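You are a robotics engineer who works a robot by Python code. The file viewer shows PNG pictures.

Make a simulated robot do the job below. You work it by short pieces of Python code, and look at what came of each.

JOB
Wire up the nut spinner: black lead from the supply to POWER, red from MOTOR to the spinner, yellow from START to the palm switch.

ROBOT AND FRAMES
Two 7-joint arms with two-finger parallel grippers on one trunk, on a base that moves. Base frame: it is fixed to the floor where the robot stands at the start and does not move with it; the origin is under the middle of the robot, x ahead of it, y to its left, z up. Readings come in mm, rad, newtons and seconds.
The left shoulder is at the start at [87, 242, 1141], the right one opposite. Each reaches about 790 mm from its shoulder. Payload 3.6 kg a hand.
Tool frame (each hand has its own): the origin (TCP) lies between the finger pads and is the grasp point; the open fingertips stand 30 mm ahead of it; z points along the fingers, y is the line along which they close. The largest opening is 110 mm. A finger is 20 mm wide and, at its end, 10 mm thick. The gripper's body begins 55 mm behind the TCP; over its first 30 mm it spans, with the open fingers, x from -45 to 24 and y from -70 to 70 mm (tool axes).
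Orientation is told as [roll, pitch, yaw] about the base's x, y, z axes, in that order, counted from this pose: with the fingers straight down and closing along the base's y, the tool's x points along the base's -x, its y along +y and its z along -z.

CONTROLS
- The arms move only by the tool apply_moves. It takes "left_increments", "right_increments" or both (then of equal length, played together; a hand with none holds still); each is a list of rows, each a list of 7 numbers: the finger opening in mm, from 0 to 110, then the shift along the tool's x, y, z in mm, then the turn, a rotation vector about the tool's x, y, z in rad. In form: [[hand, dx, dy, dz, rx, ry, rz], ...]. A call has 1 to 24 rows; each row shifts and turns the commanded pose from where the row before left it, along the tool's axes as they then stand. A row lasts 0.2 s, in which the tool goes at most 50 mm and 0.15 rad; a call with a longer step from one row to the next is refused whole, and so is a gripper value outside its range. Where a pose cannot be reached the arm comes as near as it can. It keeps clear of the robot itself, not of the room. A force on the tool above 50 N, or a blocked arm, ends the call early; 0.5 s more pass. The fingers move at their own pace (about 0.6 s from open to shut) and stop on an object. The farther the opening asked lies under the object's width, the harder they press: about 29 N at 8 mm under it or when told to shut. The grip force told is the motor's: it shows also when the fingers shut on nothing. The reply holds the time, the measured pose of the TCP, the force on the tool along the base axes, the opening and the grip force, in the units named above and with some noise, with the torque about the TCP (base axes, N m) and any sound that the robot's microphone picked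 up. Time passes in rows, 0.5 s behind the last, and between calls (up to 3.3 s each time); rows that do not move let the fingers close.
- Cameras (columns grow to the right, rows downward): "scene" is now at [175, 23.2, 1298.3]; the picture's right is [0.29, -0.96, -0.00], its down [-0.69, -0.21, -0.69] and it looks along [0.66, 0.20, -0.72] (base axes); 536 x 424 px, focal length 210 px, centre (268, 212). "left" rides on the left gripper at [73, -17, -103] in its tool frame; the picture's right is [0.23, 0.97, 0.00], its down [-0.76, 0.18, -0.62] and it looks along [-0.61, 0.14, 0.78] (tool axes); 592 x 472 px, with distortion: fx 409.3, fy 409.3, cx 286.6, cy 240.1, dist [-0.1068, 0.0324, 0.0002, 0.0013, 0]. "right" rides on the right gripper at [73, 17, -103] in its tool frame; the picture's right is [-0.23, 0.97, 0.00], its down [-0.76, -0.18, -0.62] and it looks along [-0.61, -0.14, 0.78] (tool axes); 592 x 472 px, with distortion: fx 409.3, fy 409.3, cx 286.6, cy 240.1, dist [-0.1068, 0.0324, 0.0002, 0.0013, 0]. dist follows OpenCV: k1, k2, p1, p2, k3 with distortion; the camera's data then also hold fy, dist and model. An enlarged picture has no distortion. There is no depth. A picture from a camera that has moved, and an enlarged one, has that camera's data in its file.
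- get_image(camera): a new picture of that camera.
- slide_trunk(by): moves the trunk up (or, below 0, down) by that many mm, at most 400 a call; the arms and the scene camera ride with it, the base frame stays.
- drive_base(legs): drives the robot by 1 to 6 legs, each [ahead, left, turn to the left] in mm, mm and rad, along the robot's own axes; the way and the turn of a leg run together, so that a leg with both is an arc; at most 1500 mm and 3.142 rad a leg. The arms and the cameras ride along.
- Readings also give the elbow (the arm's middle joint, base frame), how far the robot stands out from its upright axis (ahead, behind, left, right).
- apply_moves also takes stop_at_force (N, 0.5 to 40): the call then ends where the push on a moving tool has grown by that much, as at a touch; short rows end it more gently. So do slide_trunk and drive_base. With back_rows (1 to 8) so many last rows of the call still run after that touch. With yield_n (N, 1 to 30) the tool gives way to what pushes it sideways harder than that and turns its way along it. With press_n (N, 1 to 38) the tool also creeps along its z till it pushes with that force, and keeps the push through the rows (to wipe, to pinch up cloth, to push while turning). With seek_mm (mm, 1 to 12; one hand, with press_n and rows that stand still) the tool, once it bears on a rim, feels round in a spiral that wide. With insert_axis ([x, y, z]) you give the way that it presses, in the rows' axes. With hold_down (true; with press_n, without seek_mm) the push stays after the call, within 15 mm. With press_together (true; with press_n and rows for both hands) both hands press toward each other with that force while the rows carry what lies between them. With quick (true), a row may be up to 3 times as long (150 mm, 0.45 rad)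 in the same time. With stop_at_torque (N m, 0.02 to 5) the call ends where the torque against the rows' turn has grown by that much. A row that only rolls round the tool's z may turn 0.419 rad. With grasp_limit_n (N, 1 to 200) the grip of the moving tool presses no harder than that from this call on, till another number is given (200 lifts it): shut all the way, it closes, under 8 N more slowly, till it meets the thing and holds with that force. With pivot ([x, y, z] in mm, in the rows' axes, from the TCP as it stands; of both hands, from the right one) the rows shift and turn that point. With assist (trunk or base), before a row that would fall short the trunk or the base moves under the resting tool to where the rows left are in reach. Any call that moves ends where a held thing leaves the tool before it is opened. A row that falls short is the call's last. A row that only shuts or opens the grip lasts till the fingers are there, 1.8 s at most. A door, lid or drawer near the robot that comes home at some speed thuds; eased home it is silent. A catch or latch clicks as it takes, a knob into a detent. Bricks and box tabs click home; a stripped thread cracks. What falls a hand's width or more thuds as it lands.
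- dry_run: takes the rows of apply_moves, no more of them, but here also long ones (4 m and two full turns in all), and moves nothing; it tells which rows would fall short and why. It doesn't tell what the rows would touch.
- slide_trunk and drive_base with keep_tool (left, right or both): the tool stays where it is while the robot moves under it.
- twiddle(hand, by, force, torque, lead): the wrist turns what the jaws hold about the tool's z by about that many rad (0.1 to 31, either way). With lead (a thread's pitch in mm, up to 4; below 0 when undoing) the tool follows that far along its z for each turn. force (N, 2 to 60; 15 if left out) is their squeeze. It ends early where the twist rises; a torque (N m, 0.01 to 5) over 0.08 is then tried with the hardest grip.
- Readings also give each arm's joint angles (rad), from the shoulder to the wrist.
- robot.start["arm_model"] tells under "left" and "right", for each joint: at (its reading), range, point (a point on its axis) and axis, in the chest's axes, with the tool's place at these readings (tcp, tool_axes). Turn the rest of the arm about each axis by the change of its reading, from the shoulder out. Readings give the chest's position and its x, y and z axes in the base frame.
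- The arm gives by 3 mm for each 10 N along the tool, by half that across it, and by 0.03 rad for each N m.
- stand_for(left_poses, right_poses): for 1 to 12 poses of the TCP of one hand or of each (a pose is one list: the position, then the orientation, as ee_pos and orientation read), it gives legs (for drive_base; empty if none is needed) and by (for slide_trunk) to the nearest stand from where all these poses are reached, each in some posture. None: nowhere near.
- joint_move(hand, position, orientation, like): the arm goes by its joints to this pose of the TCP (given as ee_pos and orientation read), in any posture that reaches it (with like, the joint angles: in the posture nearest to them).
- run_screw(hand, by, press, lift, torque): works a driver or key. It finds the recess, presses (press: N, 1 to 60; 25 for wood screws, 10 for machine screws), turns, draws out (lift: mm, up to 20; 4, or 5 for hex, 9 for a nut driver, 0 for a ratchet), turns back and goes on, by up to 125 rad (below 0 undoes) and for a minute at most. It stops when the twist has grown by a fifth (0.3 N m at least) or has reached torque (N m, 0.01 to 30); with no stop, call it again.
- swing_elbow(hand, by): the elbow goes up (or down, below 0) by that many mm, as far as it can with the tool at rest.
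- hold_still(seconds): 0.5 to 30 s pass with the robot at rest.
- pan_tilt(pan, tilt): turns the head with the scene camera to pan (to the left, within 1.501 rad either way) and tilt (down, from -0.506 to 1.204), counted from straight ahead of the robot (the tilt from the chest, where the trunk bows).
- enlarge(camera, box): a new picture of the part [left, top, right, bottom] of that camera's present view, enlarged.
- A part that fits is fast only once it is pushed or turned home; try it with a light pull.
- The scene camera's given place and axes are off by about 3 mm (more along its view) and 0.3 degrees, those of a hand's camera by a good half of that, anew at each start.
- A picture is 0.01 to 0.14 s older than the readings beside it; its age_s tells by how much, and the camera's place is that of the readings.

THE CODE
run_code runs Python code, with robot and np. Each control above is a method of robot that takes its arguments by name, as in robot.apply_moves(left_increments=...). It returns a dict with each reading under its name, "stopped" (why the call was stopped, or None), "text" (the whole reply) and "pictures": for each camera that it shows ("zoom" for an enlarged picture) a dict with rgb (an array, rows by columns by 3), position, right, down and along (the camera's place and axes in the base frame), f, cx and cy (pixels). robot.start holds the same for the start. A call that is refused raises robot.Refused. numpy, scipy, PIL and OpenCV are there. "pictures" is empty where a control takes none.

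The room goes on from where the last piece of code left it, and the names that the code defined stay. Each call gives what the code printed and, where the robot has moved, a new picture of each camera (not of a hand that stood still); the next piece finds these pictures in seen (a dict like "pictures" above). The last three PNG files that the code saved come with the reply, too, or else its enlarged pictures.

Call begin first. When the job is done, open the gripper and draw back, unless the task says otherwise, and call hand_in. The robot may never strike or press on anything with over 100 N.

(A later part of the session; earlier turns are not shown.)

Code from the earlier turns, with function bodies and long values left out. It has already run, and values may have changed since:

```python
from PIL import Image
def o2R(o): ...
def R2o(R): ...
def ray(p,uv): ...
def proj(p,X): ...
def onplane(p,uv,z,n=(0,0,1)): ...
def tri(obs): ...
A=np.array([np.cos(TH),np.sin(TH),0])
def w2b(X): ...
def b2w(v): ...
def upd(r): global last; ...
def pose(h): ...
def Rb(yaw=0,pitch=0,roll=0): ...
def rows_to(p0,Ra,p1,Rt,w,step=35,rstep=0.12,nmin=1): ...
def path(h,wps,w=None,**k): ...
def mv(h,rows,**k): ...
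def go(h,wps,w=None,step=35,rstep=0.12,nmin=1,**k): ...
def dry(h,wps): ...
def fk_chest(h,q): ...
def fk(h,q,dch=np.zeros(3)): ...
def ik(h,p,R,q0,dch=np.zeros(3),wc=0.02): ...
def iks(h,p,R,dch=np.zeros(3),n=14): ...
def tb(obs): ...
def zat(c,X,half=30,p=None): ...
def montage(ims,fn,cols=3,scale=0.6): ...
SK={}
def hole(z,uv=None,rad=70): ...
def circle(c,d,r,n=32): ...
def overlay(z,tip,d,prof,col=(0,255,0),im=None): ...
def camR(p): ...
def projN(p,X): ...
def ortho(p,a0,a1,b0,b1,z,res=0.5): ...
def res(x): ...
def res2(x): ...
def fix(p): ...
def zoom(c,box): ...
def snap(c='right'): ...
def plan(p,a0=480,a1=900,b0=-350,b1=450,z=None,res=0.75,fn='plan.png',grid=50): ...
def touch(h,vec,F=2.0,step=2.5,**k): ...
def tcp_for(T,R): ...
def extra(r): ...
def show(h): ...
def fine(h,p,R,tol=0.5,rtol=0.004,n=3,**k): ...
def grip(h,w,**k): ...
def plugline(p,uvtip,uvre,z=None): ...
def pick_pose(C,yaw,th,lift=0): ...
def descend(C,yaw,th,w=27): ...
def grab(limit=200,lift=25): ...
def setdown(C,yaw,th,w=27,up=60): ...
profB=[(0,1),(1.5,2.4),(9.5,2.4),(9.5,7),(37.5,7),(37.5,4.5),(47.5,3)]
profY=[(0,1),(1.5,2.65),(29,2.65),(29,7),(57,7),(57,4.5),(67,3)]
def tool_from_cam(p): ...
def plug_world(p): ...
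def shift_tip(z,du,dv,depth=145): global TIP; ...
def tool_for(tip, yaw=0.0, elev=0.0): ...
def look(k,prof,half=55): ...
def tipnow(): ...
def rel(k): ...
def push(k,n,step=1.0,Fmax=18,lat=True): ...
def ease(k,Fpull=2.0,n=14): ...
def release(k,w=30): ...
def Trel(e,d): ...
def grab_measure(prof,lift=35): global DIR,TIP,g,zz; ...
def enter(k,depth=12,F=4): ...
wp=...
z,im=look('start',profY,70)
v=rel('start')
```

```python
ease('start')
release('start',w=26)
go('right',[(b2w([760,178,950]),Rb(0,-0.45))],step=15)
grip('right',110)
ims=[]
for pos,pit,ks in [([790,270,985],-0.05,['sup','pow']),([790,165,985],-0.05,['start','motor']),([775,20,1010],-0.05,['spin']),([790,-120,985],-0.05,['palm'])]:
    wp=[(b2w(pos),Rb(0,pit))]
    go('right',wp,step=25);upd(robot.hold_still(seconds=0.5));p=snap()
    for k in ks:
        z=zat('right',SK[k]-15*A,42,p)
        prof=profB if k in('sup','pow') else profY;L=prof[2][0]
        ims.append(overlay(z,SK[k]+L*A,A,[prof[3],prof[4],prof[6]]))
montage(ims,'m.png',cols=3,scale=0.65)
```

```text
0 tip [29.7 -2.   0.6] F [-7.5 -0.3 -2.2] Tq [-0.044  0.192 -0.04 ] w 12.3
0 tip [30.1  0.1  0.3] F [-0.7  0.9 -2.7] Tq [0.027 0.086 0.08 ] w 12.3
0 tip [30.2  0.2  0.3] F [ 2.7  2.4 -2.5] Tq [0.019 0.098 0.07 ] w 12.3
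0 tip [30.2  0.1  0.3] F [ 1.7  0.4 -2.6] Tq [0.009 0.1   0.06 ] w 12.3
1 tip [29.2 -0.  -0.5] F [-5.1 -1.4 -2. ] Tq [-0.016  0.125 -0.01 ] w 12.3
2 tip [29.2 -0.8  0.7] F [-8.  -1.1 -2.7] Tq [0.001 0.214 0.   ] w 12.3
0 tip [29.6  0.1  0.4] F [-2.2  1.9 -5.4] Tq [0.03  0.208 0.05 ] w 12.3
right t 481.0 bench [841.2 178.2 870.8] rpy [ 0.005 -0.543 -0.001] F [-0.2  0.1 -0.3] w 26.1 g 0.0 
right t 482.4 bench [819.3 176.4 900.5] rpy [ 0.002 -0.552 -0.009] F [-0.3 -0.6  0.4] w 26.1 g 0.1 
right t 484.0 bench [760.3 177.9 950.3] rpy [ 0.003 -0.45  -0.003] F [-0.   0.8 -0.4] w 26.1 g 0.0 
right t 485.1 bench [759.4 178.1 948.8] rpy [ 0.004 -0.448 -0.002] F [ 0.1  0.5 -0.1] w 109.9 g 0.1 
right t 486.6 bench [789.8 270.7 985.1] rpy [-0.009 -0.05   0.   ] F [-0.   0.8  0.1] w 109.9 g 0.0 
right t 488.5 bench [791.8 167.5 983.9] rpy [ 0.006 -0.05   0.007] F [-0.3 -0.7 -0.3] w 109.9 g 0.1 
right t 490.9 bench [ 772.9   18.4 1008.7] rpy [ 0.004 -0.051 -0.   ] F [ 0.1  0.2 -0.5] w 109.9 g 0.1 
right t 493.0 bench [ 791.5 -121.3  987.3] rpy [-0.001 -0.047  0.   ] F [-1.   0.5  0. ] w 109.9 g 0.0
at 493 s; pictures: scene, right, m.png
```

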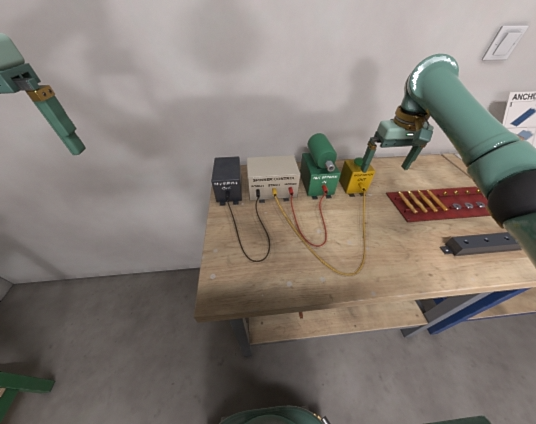

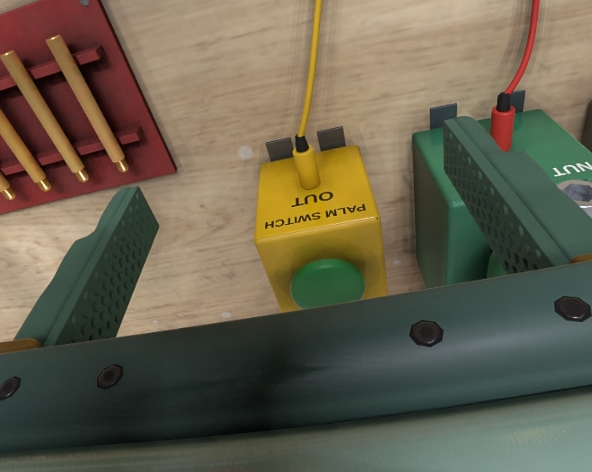

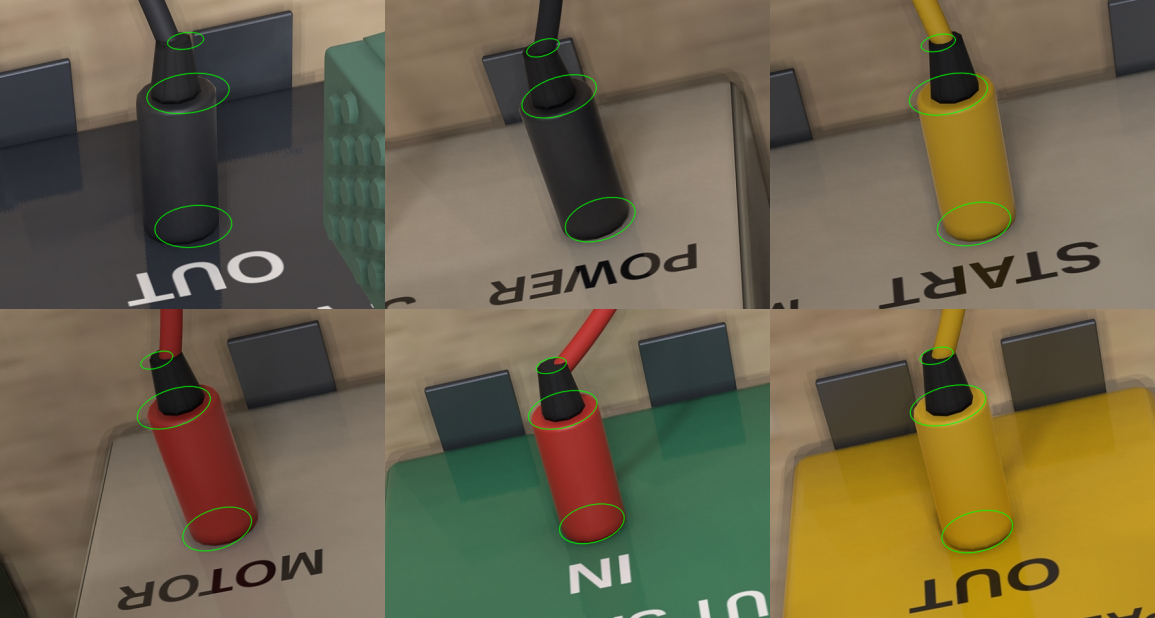

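```python
go('right',[(b2w([620,-150,1100]),Rb(0,-0.2))],w=110,step=25)
r=upd(robot.hold_still(seconds=3));extra(r)
z=zoom('scene',[195,120,395,290]);Image.fromarray(z['rgb']).save('z.png')
z=zoom('scene',[205,140,305,220]);z2_=zoom('scene',[290,130,390,210]);montage([z['rgb'],z2_['rgb']],'m.png',cols=2,scale=1)
```

```text
right t 495.7 bench [ 615.6 -150.1 1099.9] rpy [-0.001 -0.202 -0.003] F [-0.2  0.1  0.5] w 109.9 g 0.0
at 499 s; pictures: scene, right, z.png, m.png
```

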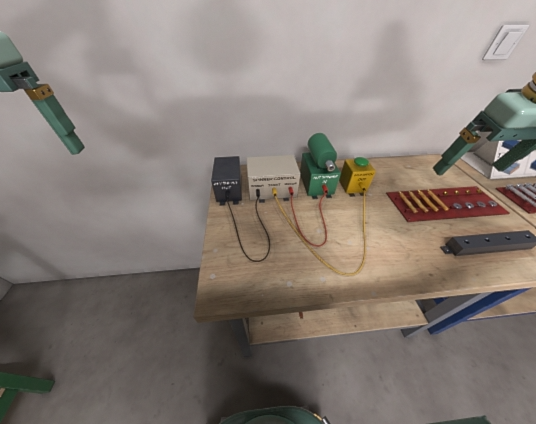

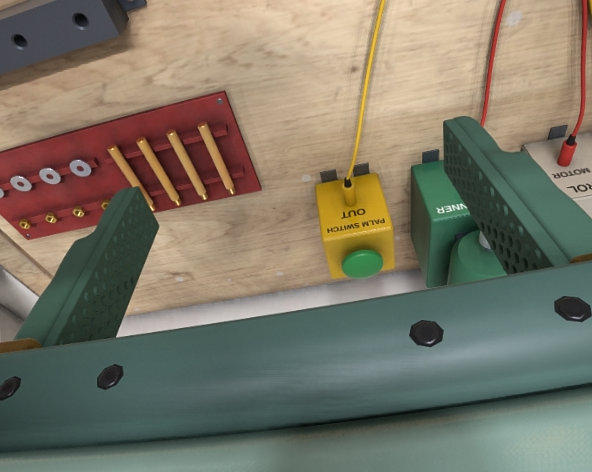

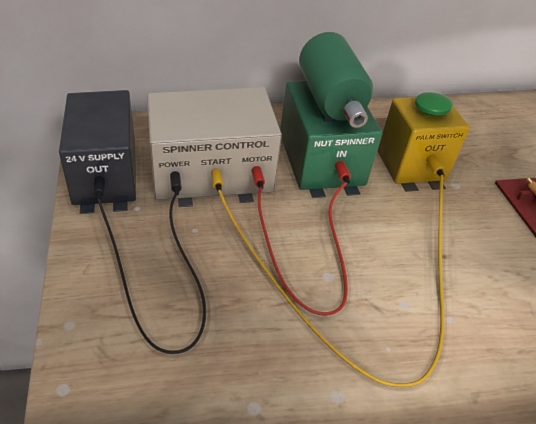

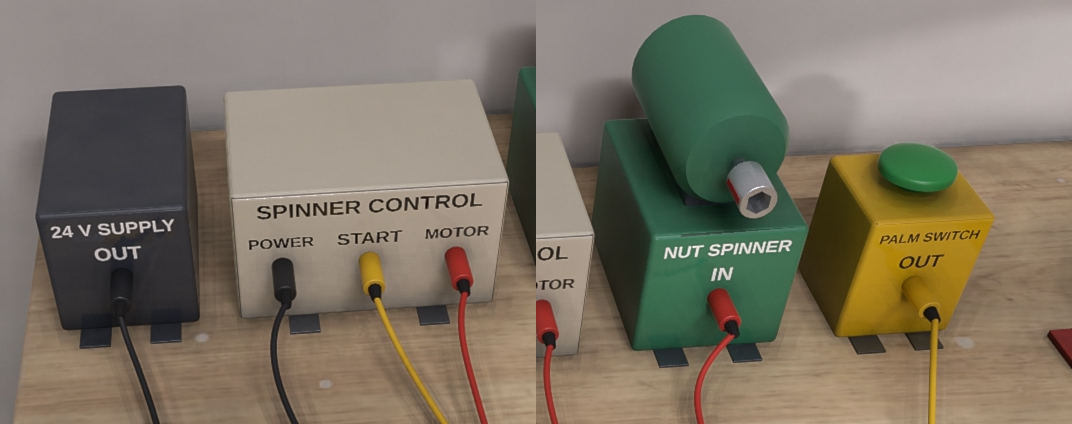

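Request:
hand_in()

```text
Handed in.
```

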